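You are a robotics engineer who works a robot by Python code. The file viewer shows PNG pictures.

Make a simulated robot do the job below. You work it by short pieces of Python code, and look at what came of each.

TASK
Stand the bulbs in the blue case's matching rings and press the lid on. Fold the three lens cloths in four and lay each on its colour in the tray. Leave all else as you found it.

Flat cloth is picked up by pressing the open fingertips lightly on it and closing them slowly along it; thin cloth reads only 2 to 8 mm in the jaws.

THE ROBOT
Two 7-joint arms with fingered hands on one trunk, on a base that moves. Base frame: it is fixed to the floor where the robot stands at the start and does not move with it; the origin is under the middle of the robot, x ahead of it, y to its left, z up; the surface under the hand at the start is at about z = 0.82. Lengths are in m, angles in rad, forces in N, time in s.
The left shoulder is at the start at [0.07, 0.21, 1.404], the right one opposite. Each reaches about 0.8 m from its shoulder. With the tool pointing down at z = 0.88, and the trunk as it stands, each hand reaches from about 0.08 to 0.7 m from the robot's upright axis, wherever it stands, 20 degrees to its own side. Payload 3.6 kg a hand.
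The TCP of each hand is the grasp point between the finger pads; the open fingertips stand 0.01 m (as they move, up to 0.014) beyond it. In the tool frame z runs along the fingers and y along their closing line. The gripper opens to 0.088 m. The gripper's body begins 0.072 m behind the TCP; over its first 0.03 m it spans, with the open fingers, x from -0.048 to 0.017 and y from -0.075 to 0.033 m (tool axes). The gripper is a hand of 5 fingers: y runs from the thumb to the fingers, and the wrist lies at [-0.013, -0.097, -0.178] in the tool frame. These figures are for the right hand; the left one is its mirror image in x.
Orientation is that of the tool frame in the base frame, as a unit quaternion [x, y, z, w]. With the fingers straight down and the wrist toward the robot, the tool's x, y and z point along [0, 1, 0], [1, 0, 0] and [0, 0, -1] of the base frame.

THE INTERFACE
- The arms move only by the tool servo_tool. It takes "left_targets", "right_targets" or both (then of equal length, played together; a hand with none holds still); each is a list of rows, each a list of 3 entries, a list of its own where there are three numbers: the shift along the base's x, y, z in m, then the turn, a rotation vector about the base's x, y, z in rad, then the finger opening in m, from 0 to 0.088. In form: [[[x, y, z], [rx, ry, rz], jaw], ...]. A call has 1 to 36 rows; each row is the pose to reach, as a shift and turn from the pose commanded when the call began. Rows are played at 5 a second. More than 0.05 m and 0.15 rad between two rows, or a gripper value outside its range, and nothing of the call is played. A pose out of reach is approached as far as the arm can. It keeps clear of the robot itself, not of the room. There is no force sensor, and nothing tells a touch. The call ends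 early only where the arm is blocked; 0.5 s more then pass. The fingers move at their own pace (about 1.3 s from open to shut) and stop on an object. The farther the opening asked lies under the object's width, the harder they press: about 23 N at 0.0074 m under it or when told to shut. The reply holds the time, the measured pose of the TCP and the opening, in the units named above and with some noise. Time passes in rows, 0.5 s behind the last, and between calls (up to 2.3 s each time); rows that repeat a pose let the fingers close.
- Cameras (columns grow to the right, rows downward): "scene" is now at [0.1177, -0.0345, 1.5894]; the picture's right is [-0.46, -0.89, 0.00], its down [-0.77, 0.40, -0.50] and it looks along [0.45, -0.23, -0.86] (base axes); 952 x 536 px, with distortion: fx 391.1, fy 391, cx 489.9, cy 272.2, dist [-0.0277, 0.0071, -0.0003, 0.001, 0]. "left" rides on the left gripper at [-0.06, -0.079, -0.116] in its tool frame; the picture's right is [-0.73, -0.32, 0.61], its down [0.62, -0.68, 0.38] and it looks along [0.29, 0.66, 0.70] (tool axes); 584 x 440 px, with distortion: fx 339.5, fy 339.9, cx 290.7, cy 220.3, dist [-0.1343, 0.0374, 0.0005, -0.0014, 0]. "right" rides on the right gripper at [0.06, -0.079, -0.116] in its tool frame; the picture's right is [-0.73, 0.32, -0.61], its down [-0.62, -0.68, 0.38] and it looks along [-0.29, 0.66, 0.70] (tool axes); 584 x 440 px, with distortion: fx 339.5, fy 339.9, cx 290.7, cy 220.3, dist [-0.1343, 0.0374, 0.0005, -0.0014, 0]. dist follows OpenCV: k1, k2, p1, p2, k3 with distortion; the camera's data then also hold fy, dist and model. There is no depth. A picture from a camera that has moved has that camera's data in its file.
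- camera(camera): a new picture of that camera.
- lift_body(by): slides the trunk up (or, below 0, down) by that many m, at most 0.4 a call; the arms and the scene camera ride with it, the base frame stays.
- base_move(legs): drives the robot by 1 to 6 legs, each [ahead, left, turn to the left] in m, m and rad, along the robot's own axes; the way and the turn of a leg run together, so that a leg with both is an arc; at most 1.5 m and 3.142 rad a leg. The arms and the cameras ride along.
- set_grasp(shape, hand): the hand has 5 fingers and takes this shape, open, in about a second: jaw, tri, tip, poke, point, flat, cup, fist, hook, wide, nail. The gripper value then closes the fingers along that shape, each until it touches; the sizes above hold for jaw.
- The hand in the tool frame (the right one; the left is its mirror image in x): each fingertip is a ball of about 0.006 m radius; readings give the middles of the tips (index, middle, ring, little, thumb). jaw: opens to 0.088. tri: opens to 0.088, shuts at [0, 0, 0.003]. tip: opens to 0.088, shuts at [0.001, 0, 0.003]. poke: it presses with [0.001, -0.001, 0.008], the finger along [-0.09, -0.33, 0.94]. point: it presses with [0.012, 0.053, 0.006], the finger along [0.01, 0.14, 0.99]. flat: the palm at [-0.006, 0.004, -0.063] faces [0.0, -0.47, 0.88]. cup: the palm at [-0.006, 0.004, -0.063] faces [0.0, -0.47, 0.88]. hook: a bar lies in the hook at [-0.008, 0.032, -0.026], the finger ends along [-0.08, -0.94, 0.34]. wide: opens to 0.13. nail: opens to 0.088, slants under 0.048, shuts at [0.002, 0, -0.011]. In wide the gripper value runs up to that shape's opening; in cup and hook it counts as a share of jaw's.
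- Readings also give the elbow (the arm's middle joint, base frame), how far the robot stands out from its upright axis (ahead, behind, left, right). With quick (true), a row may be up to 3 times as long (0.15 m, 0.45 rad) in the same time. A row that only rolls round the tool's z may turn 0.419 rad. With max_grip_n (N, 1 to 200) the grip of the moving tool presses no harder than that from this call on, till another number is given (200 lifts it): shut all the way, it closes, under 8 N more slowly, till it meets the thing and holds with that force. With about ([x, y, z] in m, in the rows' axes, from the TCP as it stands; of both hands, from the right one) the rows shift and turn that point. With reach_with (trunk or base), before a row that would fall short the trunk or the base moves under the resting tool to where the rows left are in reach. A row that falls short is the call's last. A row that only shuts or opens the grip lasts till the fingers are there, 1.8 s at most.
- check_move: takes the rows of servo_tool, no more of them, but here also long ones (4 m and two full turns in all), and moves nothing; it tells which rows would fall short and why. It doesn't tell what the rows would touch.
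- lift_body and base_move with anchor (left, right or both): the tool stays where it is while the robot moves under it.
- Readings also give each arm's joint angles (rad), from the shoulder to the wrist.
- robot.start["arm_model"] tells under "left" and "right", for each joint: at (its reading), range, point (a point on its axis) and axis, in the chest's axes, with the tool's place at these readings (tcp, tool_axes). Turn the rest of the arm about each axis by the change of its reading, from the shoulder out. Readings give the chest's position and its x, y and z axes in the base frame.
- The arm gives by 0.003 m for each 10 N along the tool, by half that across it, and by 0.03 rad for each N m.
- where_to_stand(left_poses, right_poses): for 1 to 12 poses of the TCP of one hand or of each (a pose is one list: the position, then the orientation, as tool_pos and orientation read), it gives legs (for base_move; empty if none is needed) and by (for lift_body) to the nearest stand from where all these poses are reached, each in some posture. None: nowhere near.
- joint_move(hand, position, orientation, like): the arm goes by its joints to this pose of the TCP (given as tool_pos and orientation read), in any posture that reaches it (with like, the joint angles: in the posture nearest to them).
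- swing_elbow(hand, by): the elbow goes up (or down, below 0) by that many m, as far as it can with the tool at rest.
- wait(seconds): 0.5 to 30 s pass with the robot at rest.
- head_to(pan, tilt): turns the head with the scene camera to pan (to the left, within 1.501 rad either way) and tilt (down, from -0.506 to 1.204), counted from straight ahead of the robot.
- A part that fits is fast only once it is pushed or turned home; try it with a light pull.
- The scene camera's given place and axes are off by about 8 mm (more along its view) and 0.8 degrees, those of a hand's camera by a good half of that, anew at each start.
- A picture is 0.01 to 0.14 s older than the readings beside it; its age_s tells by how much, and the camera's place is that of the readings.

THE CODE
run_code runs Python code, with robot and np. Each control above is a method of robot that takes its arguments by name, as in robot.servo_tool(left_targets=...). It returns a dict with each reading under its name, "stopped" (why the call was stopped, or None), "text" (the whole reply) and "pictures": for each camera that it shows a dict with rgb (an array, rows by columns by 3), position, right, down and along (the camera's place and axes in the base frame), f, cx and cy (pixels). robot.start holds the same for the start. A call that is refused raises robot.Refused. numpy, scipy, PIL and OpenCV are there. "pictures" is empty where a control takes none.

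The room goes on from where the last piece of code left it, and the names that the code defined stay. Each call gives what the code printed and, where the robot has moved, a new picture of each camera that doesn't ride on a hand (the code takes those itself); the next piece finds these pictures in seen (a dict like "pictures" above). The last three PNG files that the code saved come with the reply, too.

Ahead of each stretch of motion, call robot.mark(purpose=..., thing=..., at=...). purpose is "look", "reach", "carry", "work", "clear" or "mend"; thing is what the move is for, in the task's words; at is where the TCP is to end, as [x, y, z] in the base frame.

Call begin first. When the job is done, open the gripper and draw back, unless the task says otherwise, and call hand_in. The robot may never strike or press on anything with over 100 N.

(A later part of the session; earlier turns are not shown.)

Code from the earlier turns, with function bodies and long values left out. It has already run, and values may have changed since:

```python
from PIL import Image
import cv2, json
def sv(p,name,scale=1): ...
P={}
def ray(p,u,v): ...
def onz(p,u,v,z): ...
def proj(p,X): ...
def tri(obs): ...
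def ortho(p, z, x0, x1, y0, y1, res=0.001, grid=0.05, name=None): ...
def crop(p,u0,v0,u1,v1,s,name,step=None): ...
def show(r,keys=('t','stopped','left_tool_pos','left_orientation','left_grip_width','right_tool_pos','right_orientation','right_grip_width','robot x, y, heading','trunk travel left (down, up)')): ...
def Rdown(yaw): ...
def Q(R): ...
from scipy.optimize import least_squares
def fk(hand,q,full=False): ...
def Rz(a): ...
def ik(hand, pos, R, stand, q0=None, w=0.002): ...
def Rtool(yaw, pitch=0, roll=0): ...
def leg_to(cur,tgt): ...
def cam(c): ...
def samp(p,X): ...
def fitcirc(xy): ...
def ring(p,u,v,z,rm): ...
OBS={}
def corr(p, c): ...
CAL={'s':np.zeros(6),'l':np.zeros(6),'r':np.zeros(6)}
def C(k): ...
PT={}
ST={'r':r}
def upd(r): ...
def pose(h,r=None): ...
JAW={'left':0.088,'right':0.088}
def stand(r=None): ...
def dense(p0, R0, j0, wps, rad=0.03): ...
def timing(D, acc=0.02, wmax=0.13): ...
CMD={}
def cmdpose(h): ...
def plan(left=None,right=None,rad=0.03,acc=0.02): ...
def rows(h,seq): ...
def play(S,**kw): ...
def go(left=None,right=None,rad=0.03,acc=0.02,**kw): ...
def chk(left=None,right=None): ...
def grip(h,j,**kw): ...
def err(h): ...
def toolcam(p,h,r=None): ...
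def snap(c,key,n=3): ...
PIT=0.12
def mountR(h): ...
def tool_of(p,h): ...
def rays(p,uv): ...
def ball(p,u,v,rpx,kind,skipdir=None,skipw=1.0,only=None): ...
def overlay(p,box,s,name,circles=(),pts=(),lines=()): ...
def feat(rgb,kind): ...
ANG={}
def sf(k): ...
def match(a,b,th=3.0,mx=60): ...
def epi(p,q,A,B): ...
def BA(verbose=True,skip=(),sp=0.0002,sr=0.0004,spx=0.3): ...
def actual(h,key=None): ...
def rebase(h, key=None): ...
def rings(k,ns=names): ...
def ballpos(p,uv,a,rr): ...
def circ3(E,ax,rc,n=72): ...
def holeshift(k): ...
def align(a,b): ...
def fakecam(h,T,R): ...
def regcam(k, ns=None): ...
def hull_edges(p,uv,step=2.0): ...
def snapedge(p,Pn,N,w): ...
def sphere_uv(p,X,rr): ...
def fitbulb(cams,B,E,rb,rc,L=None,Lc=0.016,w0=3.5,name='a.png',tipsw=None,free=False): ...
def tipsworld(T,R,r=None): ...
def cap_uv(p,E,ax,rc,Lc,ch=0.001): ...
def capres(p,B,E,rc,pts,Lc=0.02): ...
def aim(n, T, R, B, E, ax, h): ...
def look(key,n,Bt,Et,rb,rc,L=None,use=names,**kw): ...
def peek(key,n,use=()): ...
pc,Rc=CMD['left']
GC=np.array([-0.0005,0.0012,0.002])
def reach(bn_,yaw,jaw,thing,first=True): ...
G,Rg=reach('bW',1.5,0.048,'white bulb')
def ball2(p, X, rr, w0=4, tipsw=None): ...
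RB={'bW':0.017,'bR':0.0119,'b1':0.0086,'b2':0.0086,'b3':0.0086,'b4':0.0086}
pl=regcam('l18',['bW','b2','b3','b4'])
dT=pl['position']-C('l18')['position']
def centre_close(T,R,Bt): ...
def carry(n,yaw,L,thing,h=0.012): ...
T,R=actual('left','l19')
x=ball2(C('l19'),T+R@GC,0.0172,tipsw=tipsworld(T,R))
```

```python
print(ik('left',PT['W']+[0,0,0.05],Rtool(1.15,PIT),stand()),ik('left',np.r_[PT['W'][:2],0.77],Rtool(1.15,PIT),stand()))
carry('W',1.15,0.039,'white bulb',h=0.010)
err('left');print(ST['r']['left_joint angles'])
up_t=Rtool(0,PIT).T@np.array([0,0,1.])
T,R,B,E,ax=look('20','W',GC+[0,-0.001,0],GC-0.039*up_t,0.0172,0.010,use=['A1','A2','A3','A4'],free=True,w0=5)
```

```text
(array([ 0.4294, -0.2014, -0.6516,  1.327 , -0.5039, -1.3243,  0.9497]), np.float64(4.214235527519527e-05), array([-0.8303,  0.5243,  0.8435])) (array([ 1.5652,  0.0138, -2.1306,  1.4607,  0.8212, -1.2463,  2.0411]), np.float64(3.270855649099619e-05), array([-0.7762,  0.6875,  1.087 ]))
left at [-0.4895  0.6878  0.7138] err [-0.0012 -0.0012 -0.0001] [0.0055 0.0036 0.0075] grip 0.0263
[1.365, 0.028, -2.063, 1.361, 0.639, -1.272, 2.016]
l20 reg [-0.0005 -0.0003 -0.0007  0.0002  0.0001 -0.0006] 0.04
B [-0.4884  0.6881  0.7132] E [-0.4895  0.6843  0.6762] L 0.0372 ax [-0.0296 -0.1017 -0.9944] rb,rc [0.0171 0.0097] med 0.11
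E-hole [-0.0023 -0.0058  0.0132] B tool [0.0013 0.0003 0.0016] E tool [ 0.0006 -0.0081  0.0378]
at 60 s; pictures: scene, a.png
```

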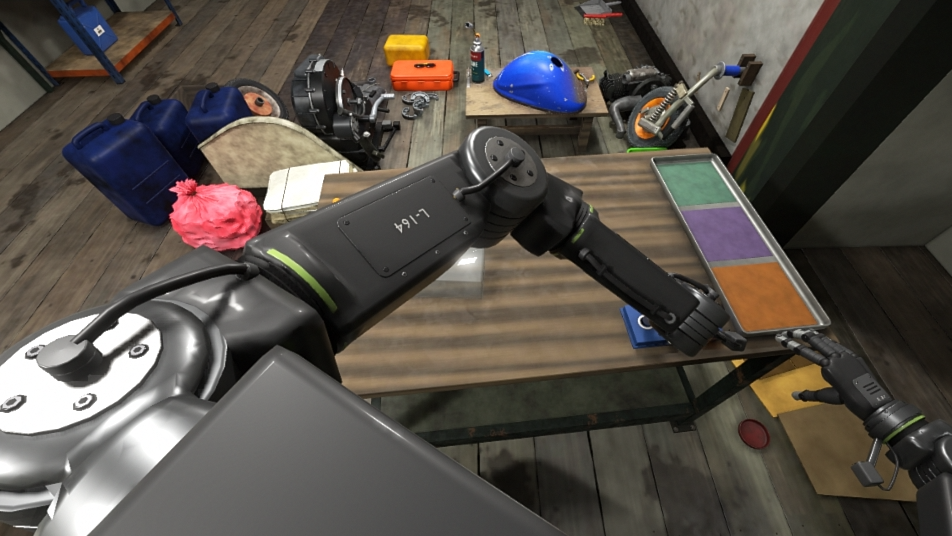

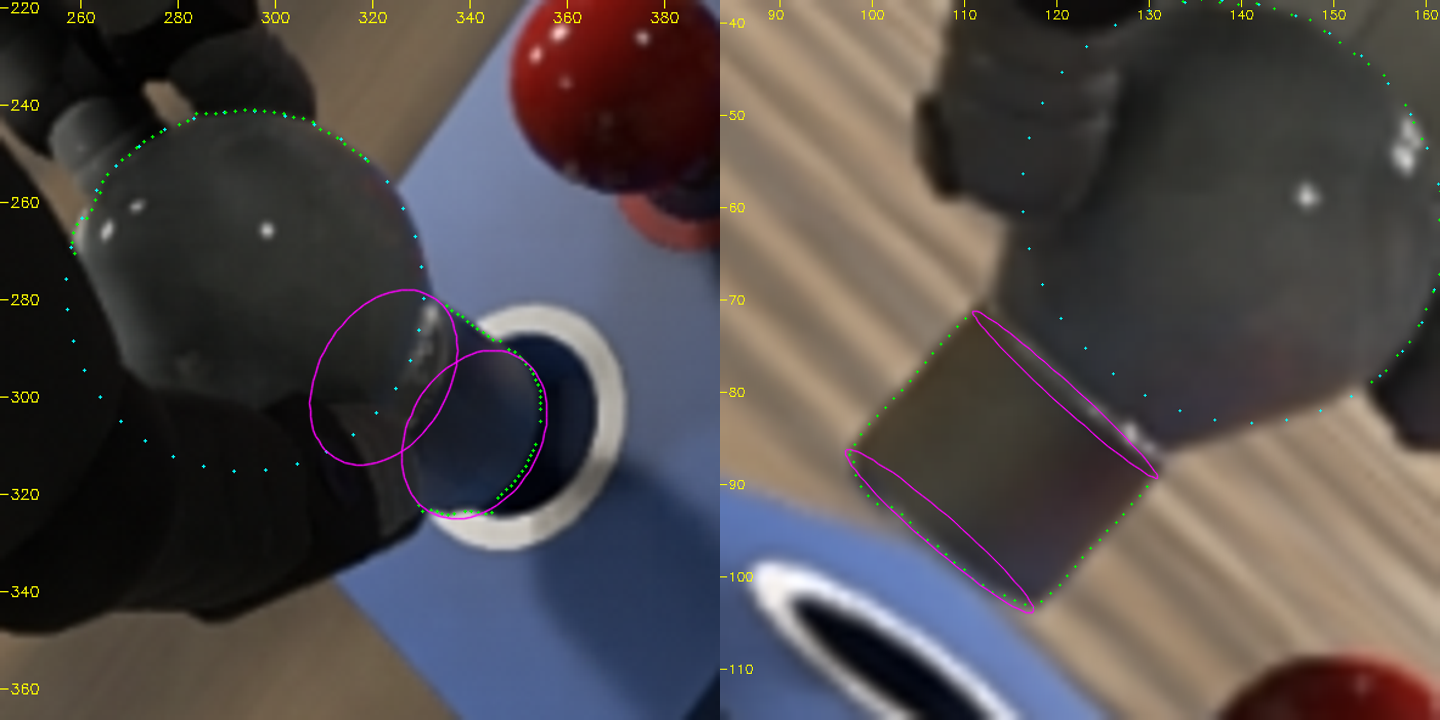

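```python
def refine(key,n,T,R,B,E,ax,rb,rc,L,use,h=0.003):
    CMD['left']=(T,R);Bt,Et=R.T@(B-T),R.T@(E-T)
    tgt,Rn=aim(n,T,R,B,E,ax,h)
    go(left=[(tgt,Rn,0.0,0.012)]);err('left')
    return look(key,n,Bt,Et,rb,rc,L,use=use,w0=3)
T,R,B,E,ax=refine('21','W',T,R,B,E,ax,0.0171,0.0098,0.0372,['A1','A2','A3','A4'])
```

```text
left at [-0.4877  0.6889  0.7042] err [-0.0014 -0.0001 -0.0005] [ 0.0009 -0.0051 -0.0013] grip 0.0263
l21 reg [-0.0004 -0.0001 -0.0004  0.0003  0.0002  0.0001] 0.03
B [-0.4879  0.6899  0.7031] E [-0.4883  0.6909  0.6649] L 0.0382 ax [-0.0096  0.0249 -0.9996] rb,rc [0.0171 0.0098] med 0.17
E-hole [-0.001   0.0008  0.0018] B tool [0.0012 0.0003 0.0017] E tool [ 0.0014 -0.0076  0.0391]
at 61 s; pictures: scene, a.png
```

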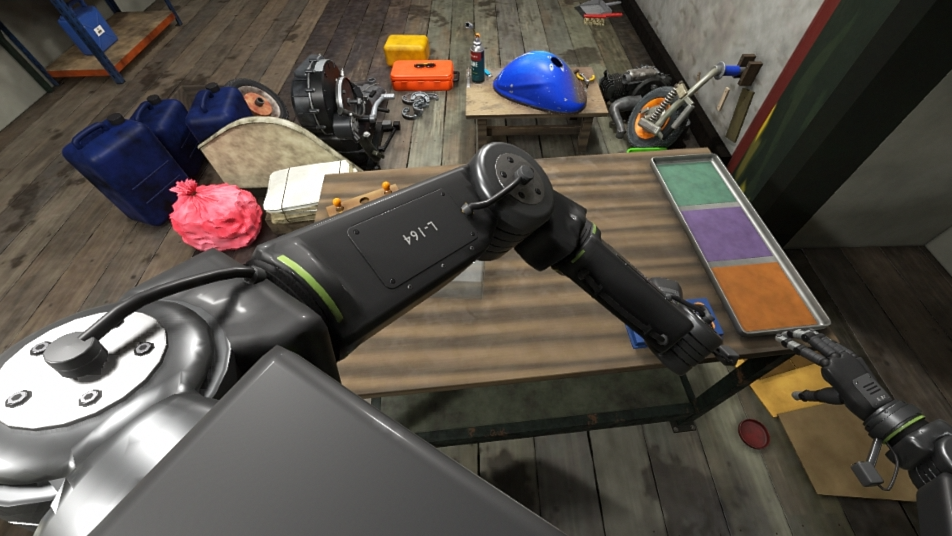

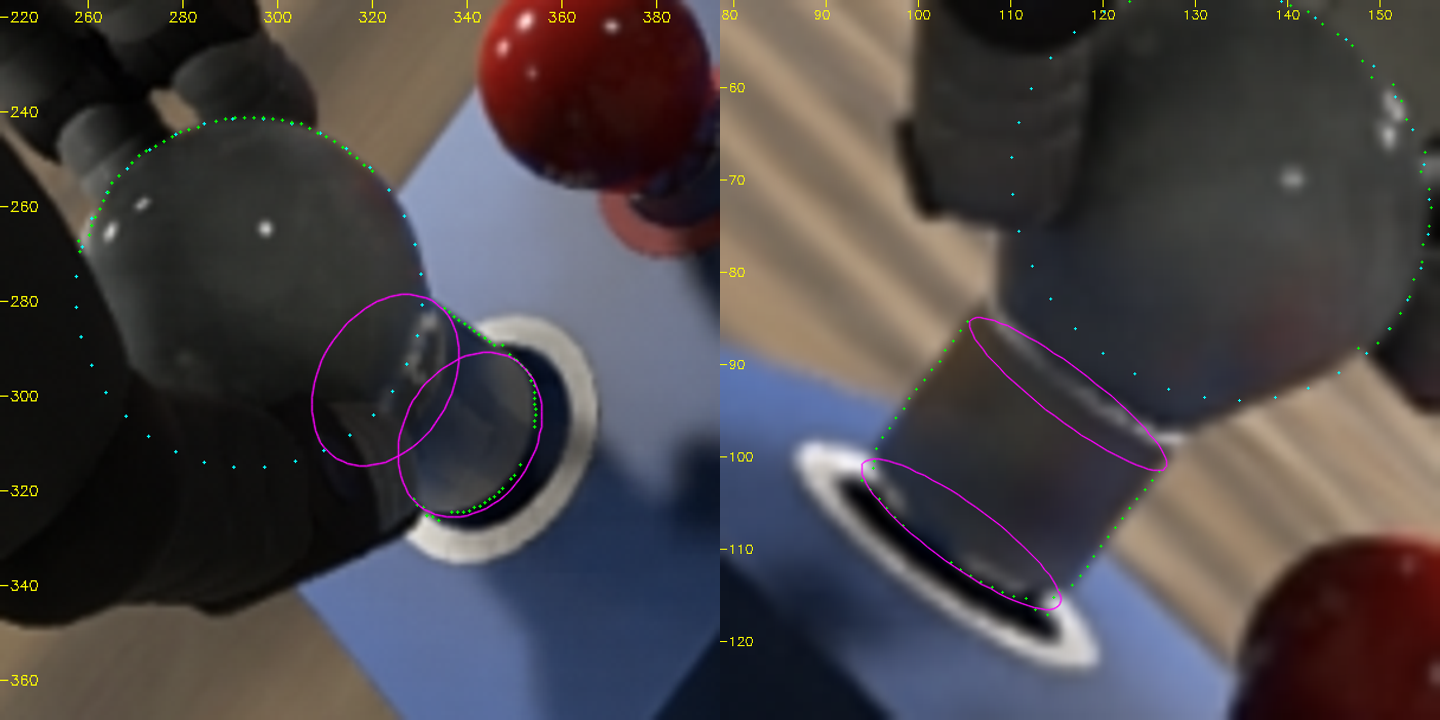

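```python
def patch(p,box=(255,235,325,295)):
    u0,v0,u1,v1=box;return cv2.GaussianBlur(p['rgb'][v0:v1,u0:u1].astype(np.float32),(0,0),0.7)
def insert(key,n,T,R,B,off,rb,jaw,thing,depth=0.0135):
    # off = E - hole as measured
    CMD['left']=(T,R);Bt=R.T@(B-T);t2=T-[off[0],off[1],0]
    end=t2-[0,0,off[2]+depth]
    robot.mark(purpose='carry',thing=thing,at=end.tolist())
    p0=corr(cam('left'),CAL['l']);T0,R0=tool_of(cam('left'),'left');u0=ball2(p0,T0+R0@Bt,rb,w0=2,tipsw=tipsworld(T0,R0))[0]
    go(left=[(t2-[0,0,0.0005],R,0.0,0.003),(t2-[0,0,off[2]+0.0055],R,0.0,0.004)],rad=0.001)
    T1,R1=peek(key,n);u1=ball2(C('l'+key),T1+R1@Bt,rb,w0=4,tipsw=tipsworld(T1,R1))[0]
    print('ball moved px',u1-u0)
    if np.linalg.norm(u1-u0)>1.6: print('CHECK');return False
    go(left=[(end,R,0.0,0.004)])
    robot.mark(purpose='clear',thing=thing,at=(end+[0,0,0.05]).tolist())
    grip('left',jaw)
    import shutil;shutil.copy('a.png','b.png')
    T1,R1=peek(key+'b',n);CMD['left']=(T1,R1)
    return True
ok=insert('22','W',T,R,B,np.array([-0.0008,0.0003,0.0025]),0.0171,0.044,'white bulb')
```

```text
ball moved px [0.2313 0.7618]
at 65 s; pictures: scene, b.png, a.png
```

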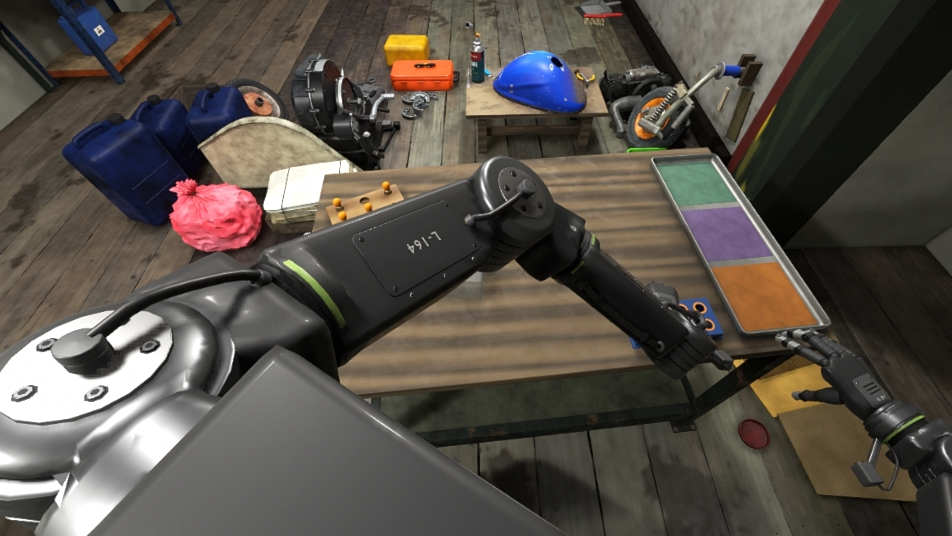

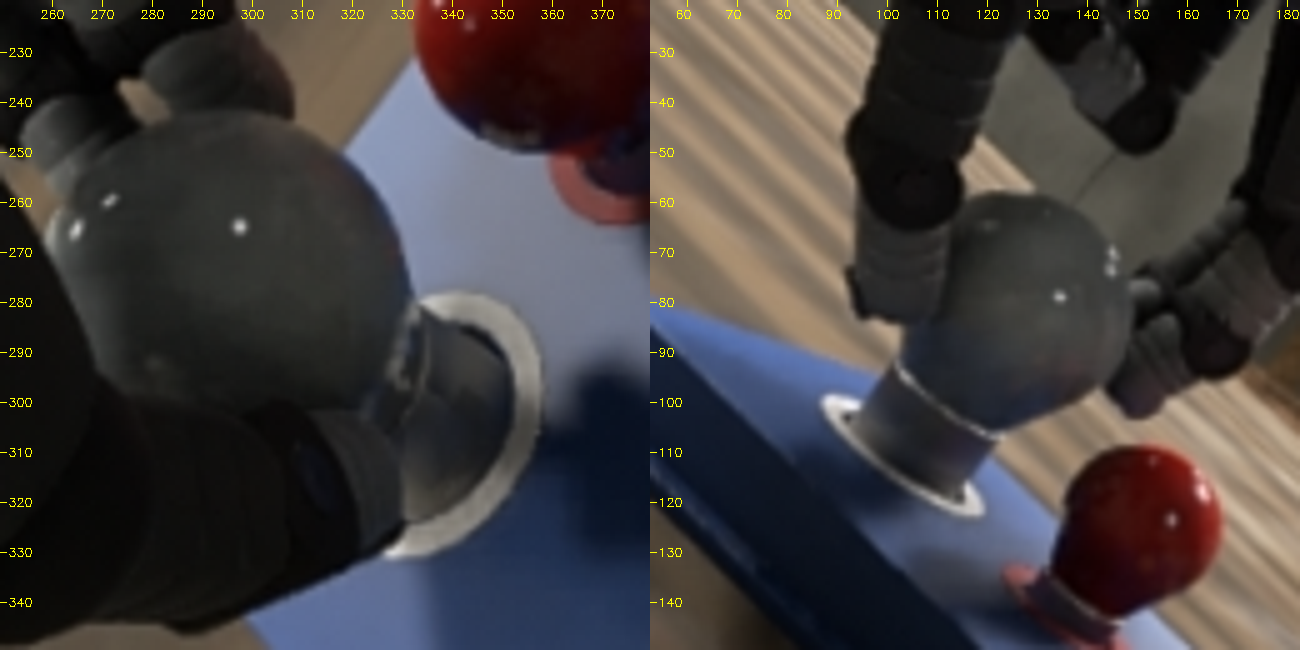

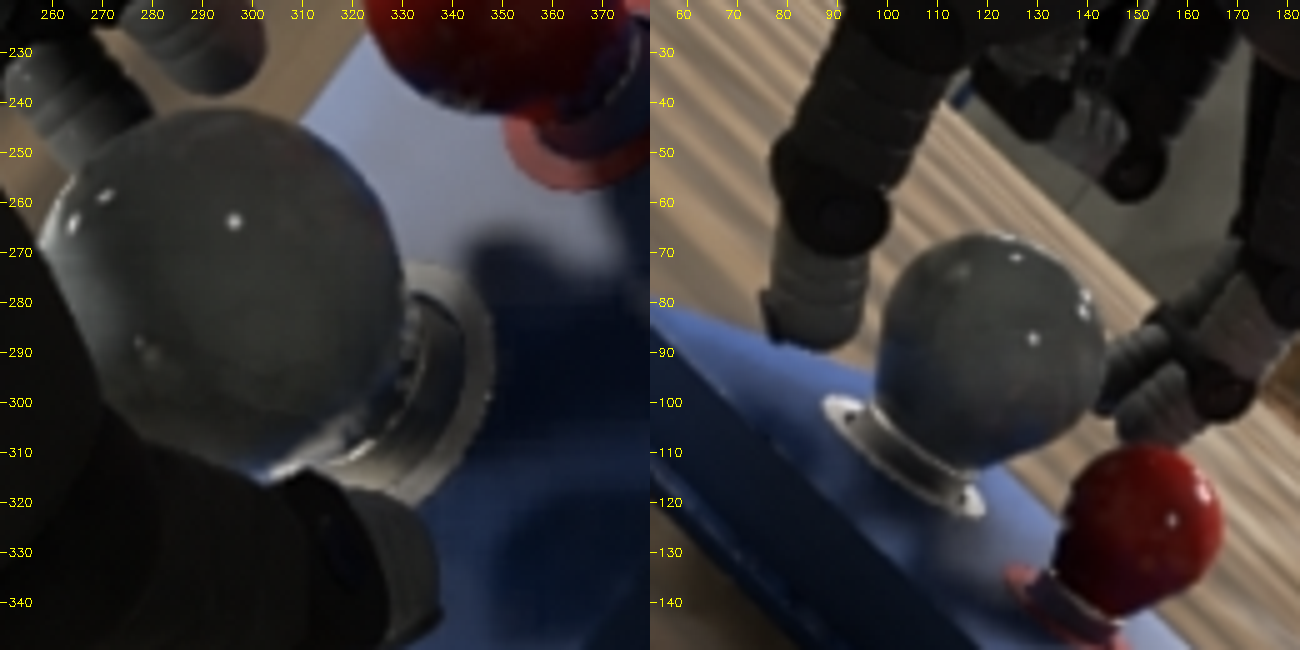

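```python
for n in ('b1','b2','b3','b4'): RB[n]=0.00853
LEFT=['b1','b2','b3','b4']
def pick(key,n,yaw):
    G,Rg=reach(n,yaw,0.031,'amber bulb')
    T,R=actual('left','l'+key);k='l'+key;good=[];allp=[]
    for m in LEFT:
        u,v=proj(C(k),PT[m])[0]
        if m!=n and not(15<v<425 and 200<u<565 and (u>300 or v>365)): continue
        uv,a,cnt,sb,X=ball2(C(k),PT[m],RB[m],w0=5,tipsw=tipsworld(T,R));print(m,uv,round(a,4),cnt,X-PT[m])
        if cnt>=22 and np.linalg.norm(X-PT[m])<0.008: OBS[(k,m)]=uv;good.append(m);allp+=list(sb)
    pl=regcam(k,good);dT=pl['position']-C(k)['position']
    o,d=ray(pl,*OBS[(k,n)]);X=o+d*((PT[n]-o)@d);Bt=R.T@(X-T-dT);print('ball in tool',Bt)
    overlay(pl,(200,190,400,390),4,'b.png',circles=[(PT[m],RB[m]) for m in LEFT],pts=allp)
    if np.linalg.norm(Bt-GC)>0.005: print('CHECK');return False
    centre_close(T,R,Bt);err('left');LEFT.remove(n)
    T,R=actual('left','l'+key+'b');a=np.array(Image.open('b.png'));crop(P['l'+key+'b'],200,190,400,390,4,'b.png')
    Image.fromarray(np.hstack([a,np.array(Image.open('b.png'))])).save('b.png')
    return True
ok=pick('23','b4',1.55)
```

```text
b4 [295.7168 277.6412] 0.0529 45 [-0.0001  0.0002 -0.002 ]
l23 reg [-0.0011 -0.0006  0.0001  0.0001 -0.0002  0.    ] 0.0
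ball in tool [ 0.0003 -0.0004  0.0014]
left at [-0.9665  1.1052  0.6811] err [-0.0014 -0.0002 -0.0006] [ 0.      0.0004 -0.0001] grip 0.0103
at 73 s; pictures: scene, b.png
```

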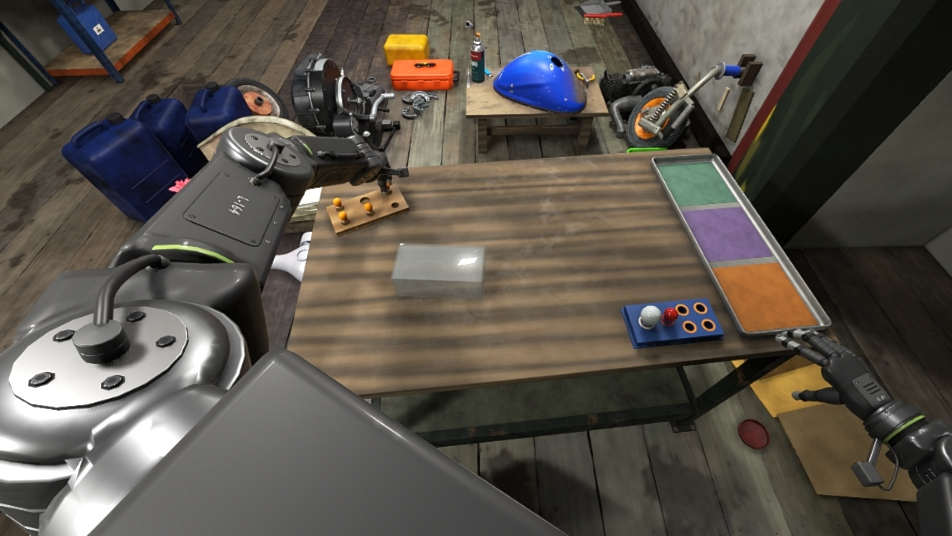

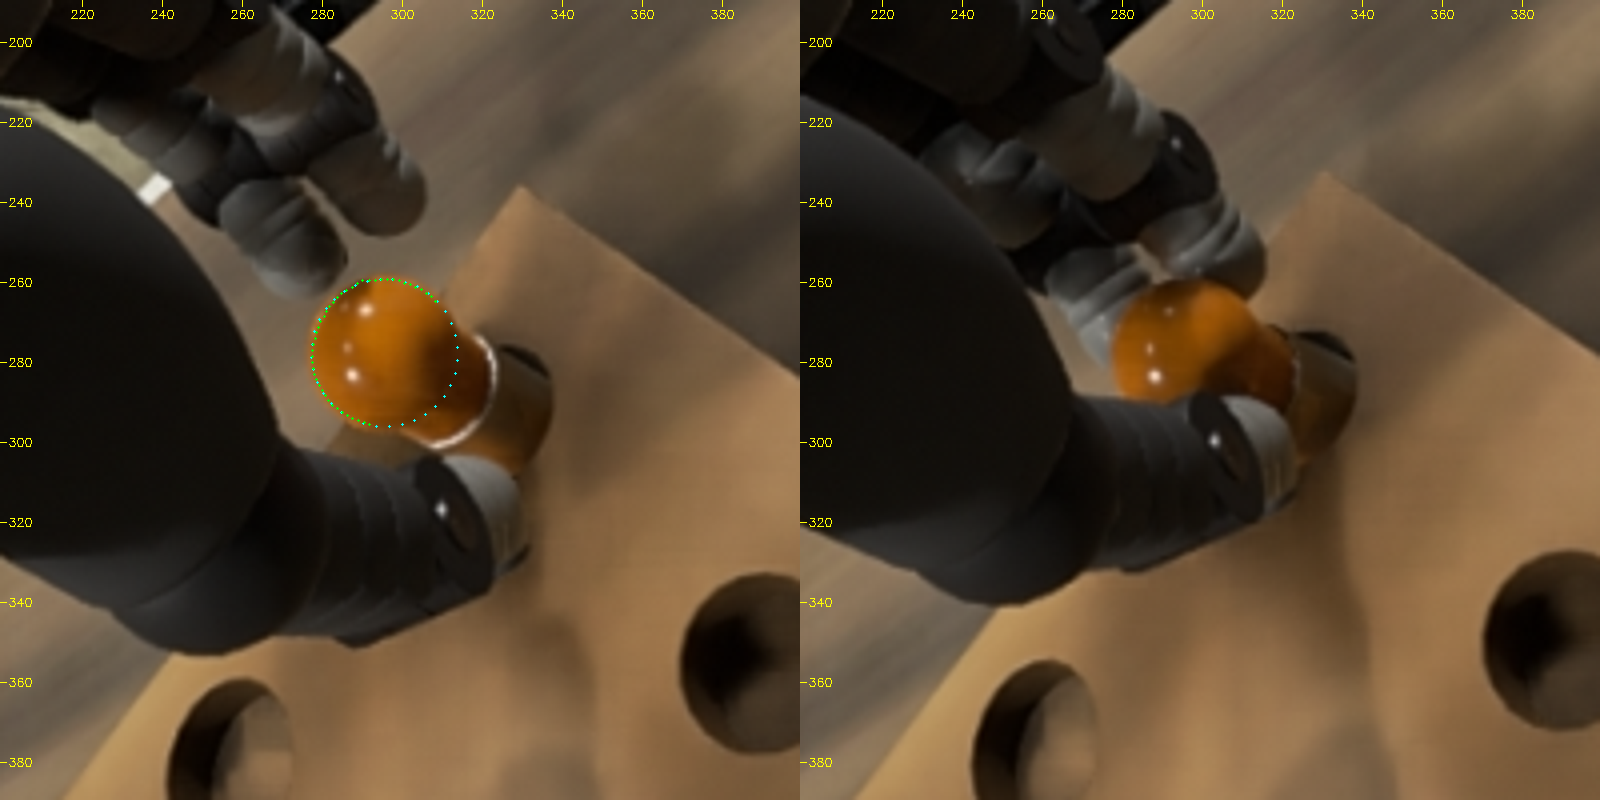

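```python
GC=np.array([0.0,-0.0002,0.002])
carry('A1',1.0,0.031,'amber bulb',h=0.009)
err('left');print(ST['r']['left_joint angles'])
T,R,B,E,ax=look('24','A1',GC,GC-0.031*up_t,0.0086,0.0074,use=['A2','A3','A4'],free=True,w0=5,Lc=0.014)
```

```text
left at [-0.412   0.7037  0.7038] err [-0.0001 -0.0021 -0.0013] [-0.0074 -0.     -0.002 ] grip 0.0086
[1.14, -0.11, -1.719, 0.892, 0.461, -1.059, 1.539]
l24 reg [ 0.0003 -0.0001 -0.0013 -0.0004 -0.0002 -0.0007] 0.05
B [-0.4119  0.7025  0.7053] E [-0.4108  0.704   0.6745] L 0.0309 ax [ 0.0378  0.0489 -0.9981] rb,rc [0.0087 0.0073] med 0.09
E-hole [ 0.0011 -0.0018  0.0114] B tool [-0.0003 -0.0007  0.0002] E tool [-0.0004 -0.0024  0.0311]
at 78 s; pictures: scene, a.png
```

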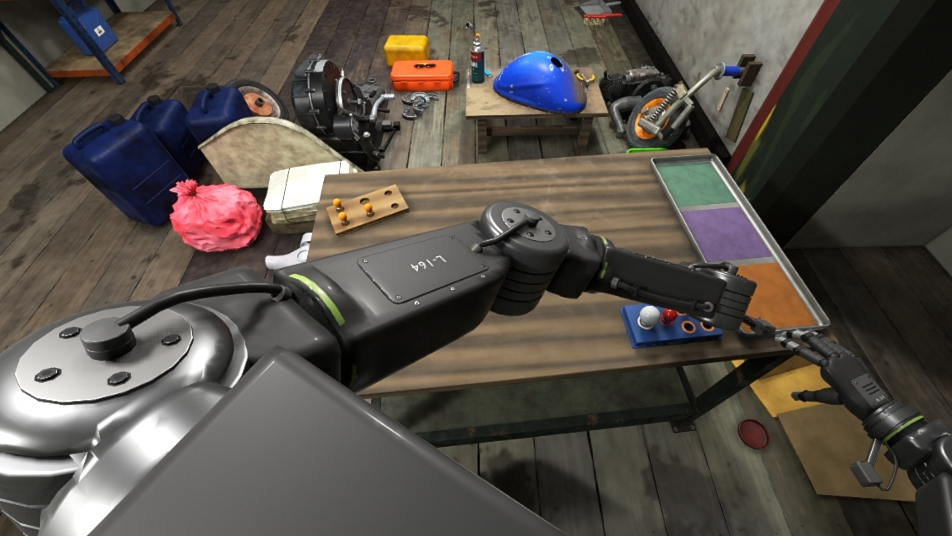

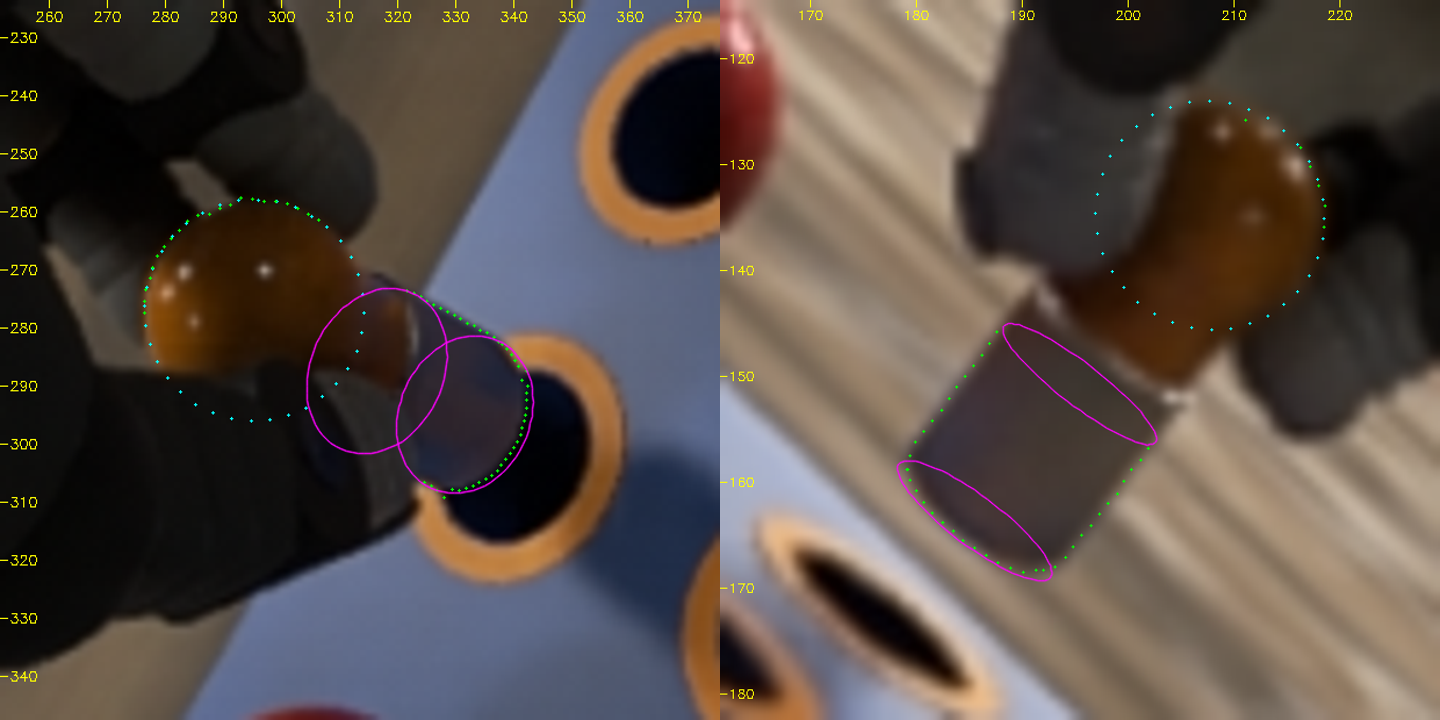

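```python
def place(key,n,T,R,B,E,ax,use,jaw=0.027):
    Et=R.T@(E-T)
    T,R,B2,E2,ax2=refine(key,n,T,R,B,E,ax,0.0087,0.0073,0.031,use,h=0.0035)
    o1=T+R@Et-PT[n];o2=E2-PT[n];print('off',o1,o2)
    if np.linalg.norm(o1-o2)>0.002 or np.linalg.norm(o1[:2])>0.003: print('CHECK');return False
    import shutil;shutil.copy('a.png','c.png')
    return insert(key+'i',n,T,R,B2,0.6*o1+0.4*o2,0.0087,jaw,'amber bulb',depth=0.013)
ok=place('25','A1',T,R,B,E,ax,['A2','A3','A4'])
```

```text
left at [-0.4133  0.7075  0.6972] err [-0.0016  0.0009 -0.0006] [0.0056 0.0008 0.0008] grip 0.0086
l25 reg [ 0.0006 -0.001  -0.0005 -0.0002  0.0001 -0.0005] 0.06
B [-0.4128  0.7082  0.6966] E [-0.4128  0.7081  0.6655] L 0.0311 ax [-0.0019 -0.0051 -1.    ] rb,rc [0.0087 0.0073] med 0.15
E-hole [-0.0009  0.0022  0.0024] B tool [0.0002 0.0001 0.0012] E tool [-0.     -0.0019  0.0323]
off [-0.001   0.0016  0.0035] [-0.0009  0.0022  0.0024]
ball moved px [-0.1358 -0.11  ]
at 83 s; pictures: scene, c.png, b.png, a.png
```

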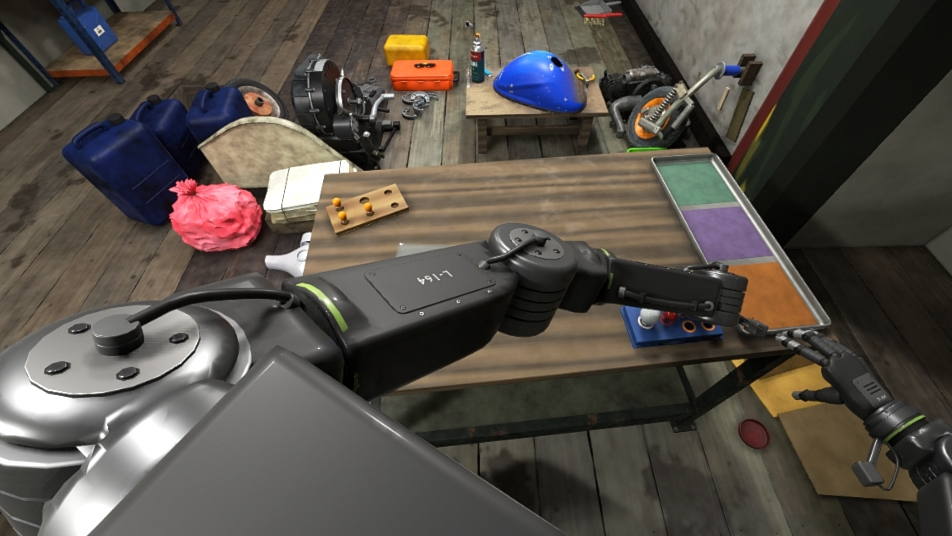

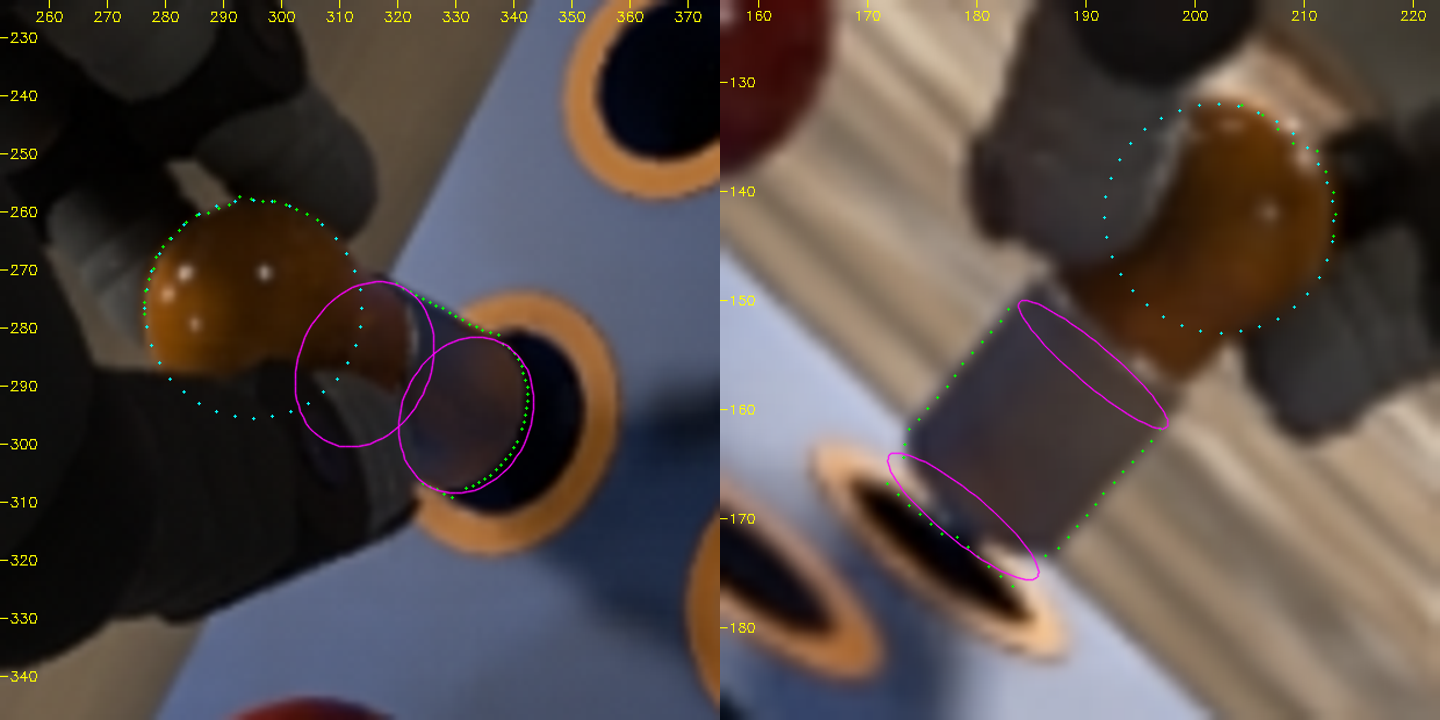

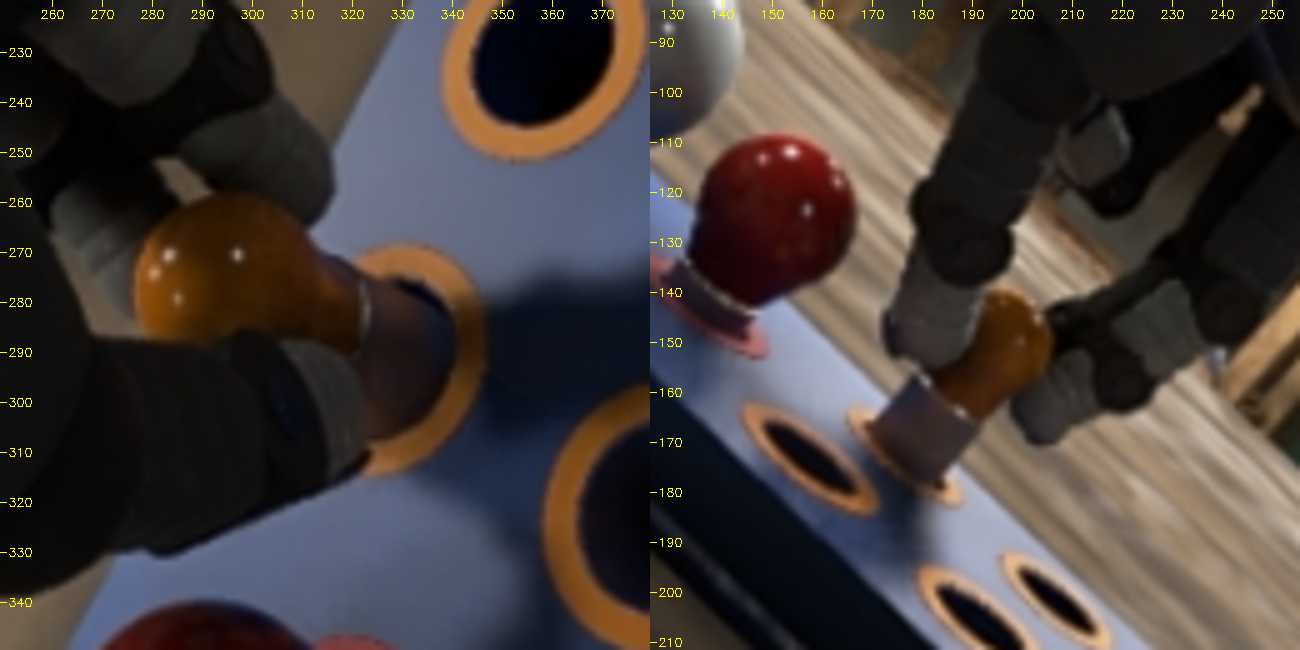

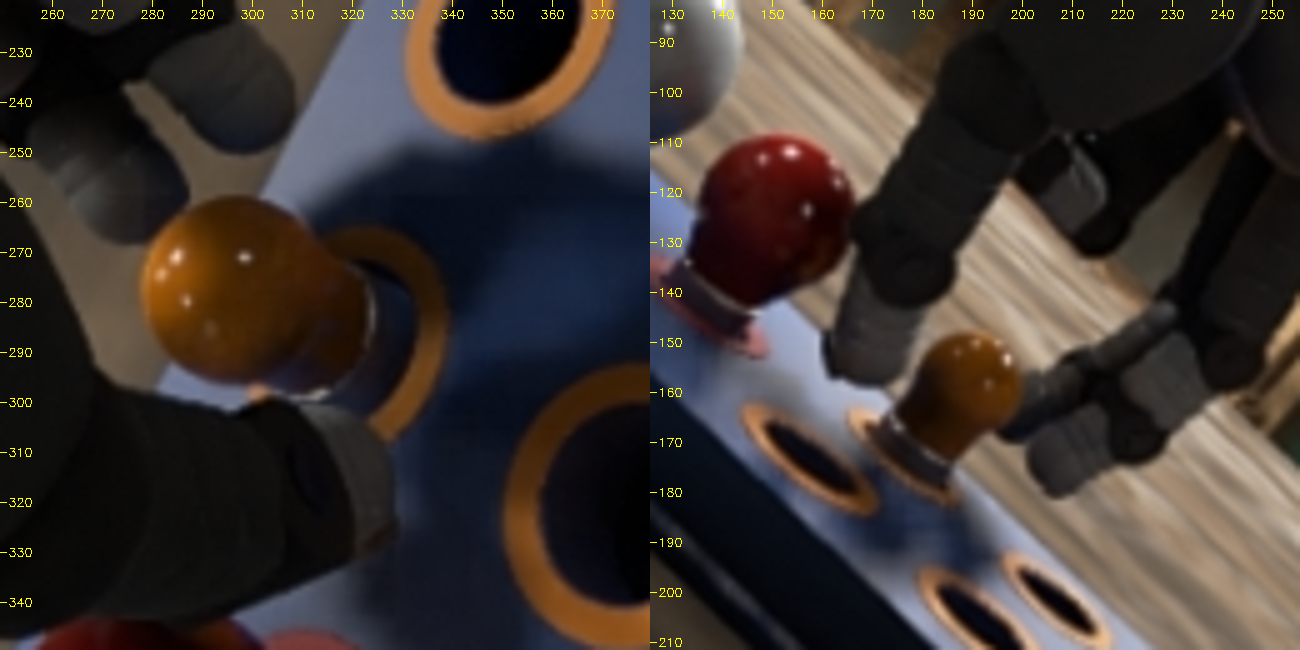

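```python
if pick('26','b2',1.6):
    carry('A3',0.6,0.031,'amber bulb',h=0.008);err('left')
    T,R,B,E,ax=look('27','A3',GC,GC-0.031*up_t,0.0087,0.0073,0.031,use=['A2','A4'],w0=5,Lc=0.014)
```

```text
b1 [223.7416 371.5605] 0.0491 37 [ 0.0019 -0.0026  0.0036]
b2 [297.9715 279.6742] 0.0524 39 [-0.0019  0.0013 -0.0018]
l26 reg [ 0.0006 -0.0004  0.0017  0.0001  0.0001 -0.0034] 0.08
ball in tool [-0.0007 -0.0023  0.0012]
left at [-1.0033  1.041   0.6832] err [ 0.0005 -0.0006 -0.0006] [ 0.002   0.0008 -0.0023] grip 0.0129
left at [-0.4112  0.6692  0.7028] err [ 0.0018 -0.0007 -0.0013] [-0.0003 -0.0001  0.0041] grip 0.0129
l27 reg [ 0.0006 -0.0013 -0.      0.0003  0.0002 -0.0001] 0.01
B [-0.4099  0.6705  0.6971] E [-0.409   0.6716  0.6662] L 0.031 ax [ 0.0317  0.0352 -0.9989] rb,rc [0.0087 0.0074] med 0.14
E-hole [0.004  0.0017 0.003 ] B tool [0.0001 0.0007 0.0064] E tool [ 0.0004 -0.0015  0.0373]
at 98 s; pictures: scene, b.png, a.png
```

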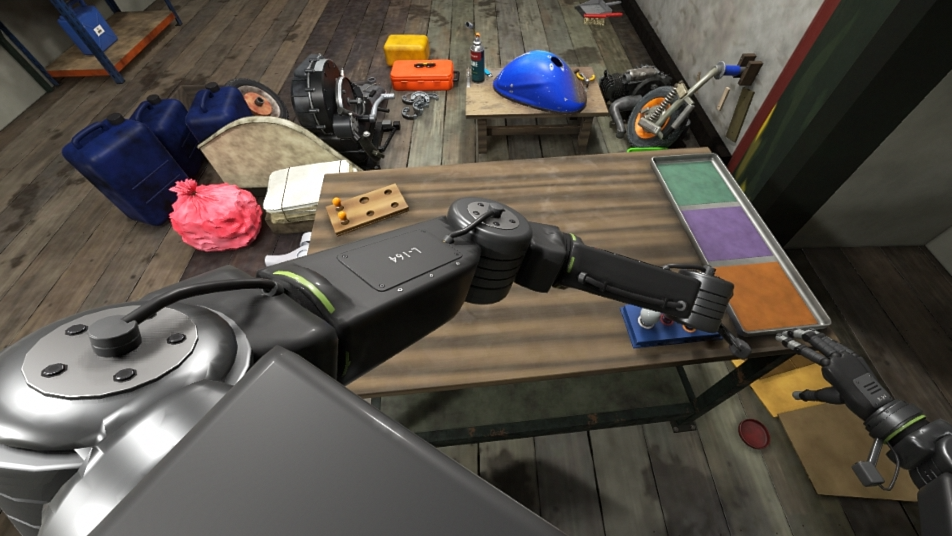

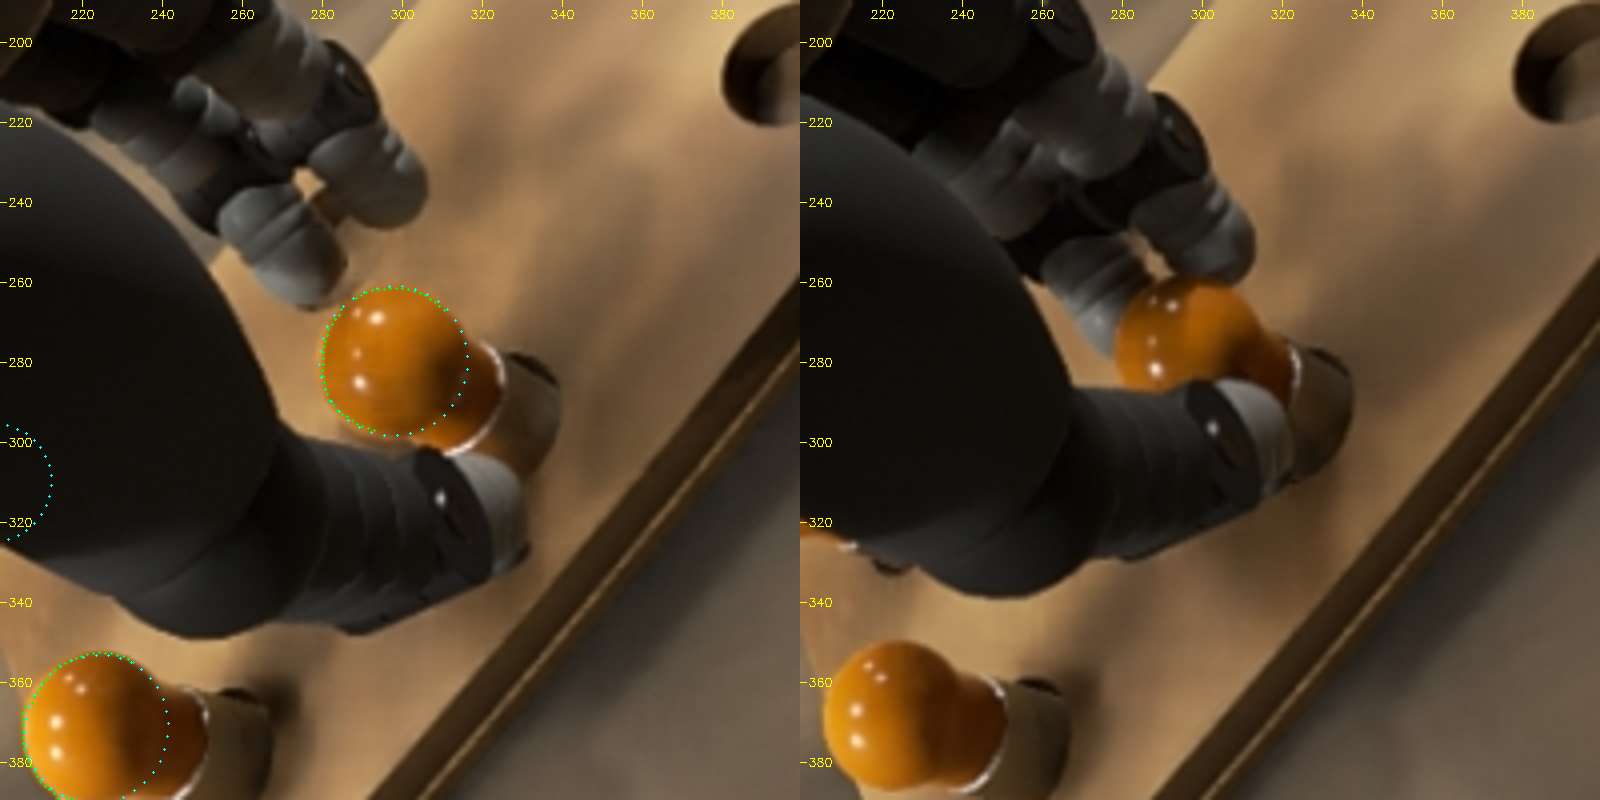

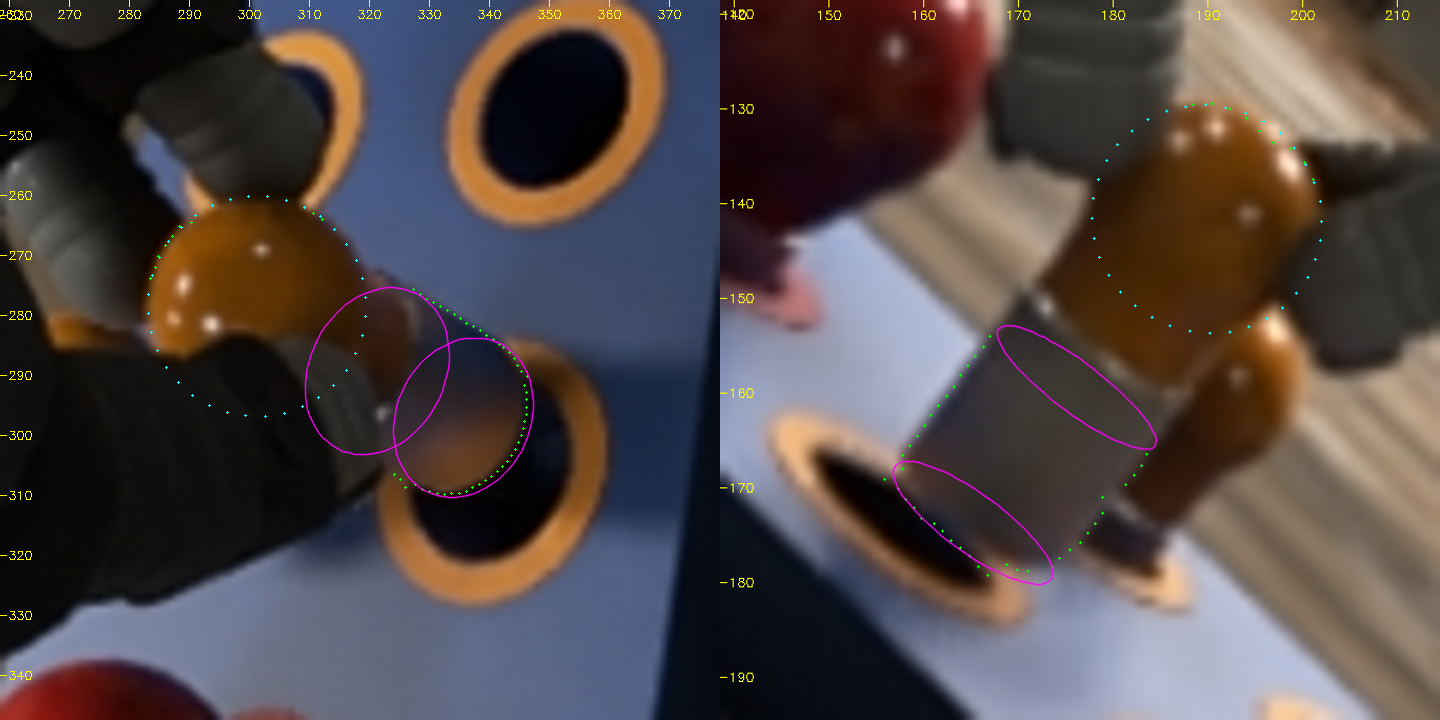

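```python
ok=place('28','A3',T,R,B,E,ax,['A2','A4'])
```

```text
left at [-0.4147  0.6685  0.7038] err [-0.0007 -0.0007 -0.0001] [ 0.0041  0.0008 -0.0029] grip 0.0129
l28 reg [ 0.0003 -0.0002 -0.      0.0001  0.0001 -0.    ] 0.0
B [-0.4131  0.6691  0.6981] E [-0.4129  0.6694  0.6671] L 0.031 ax [ 0.0045  0.0099 -0.9999] rb,rc [0.0087 0.0073] med 0.18
E-hole [ 0.0001 -0.0005  0.004 ] B tool [-0.0004  0.0001  0.0055] E tool [ 0.     -0.0019  0.0364]
off [0.0003 0.     0.0032] [ 0.0001 -0.0005  0.004 ]
ball moved px [0.2939 0.1773]
at 102 s; pictures: scene, c.png, b.png, a.png
```

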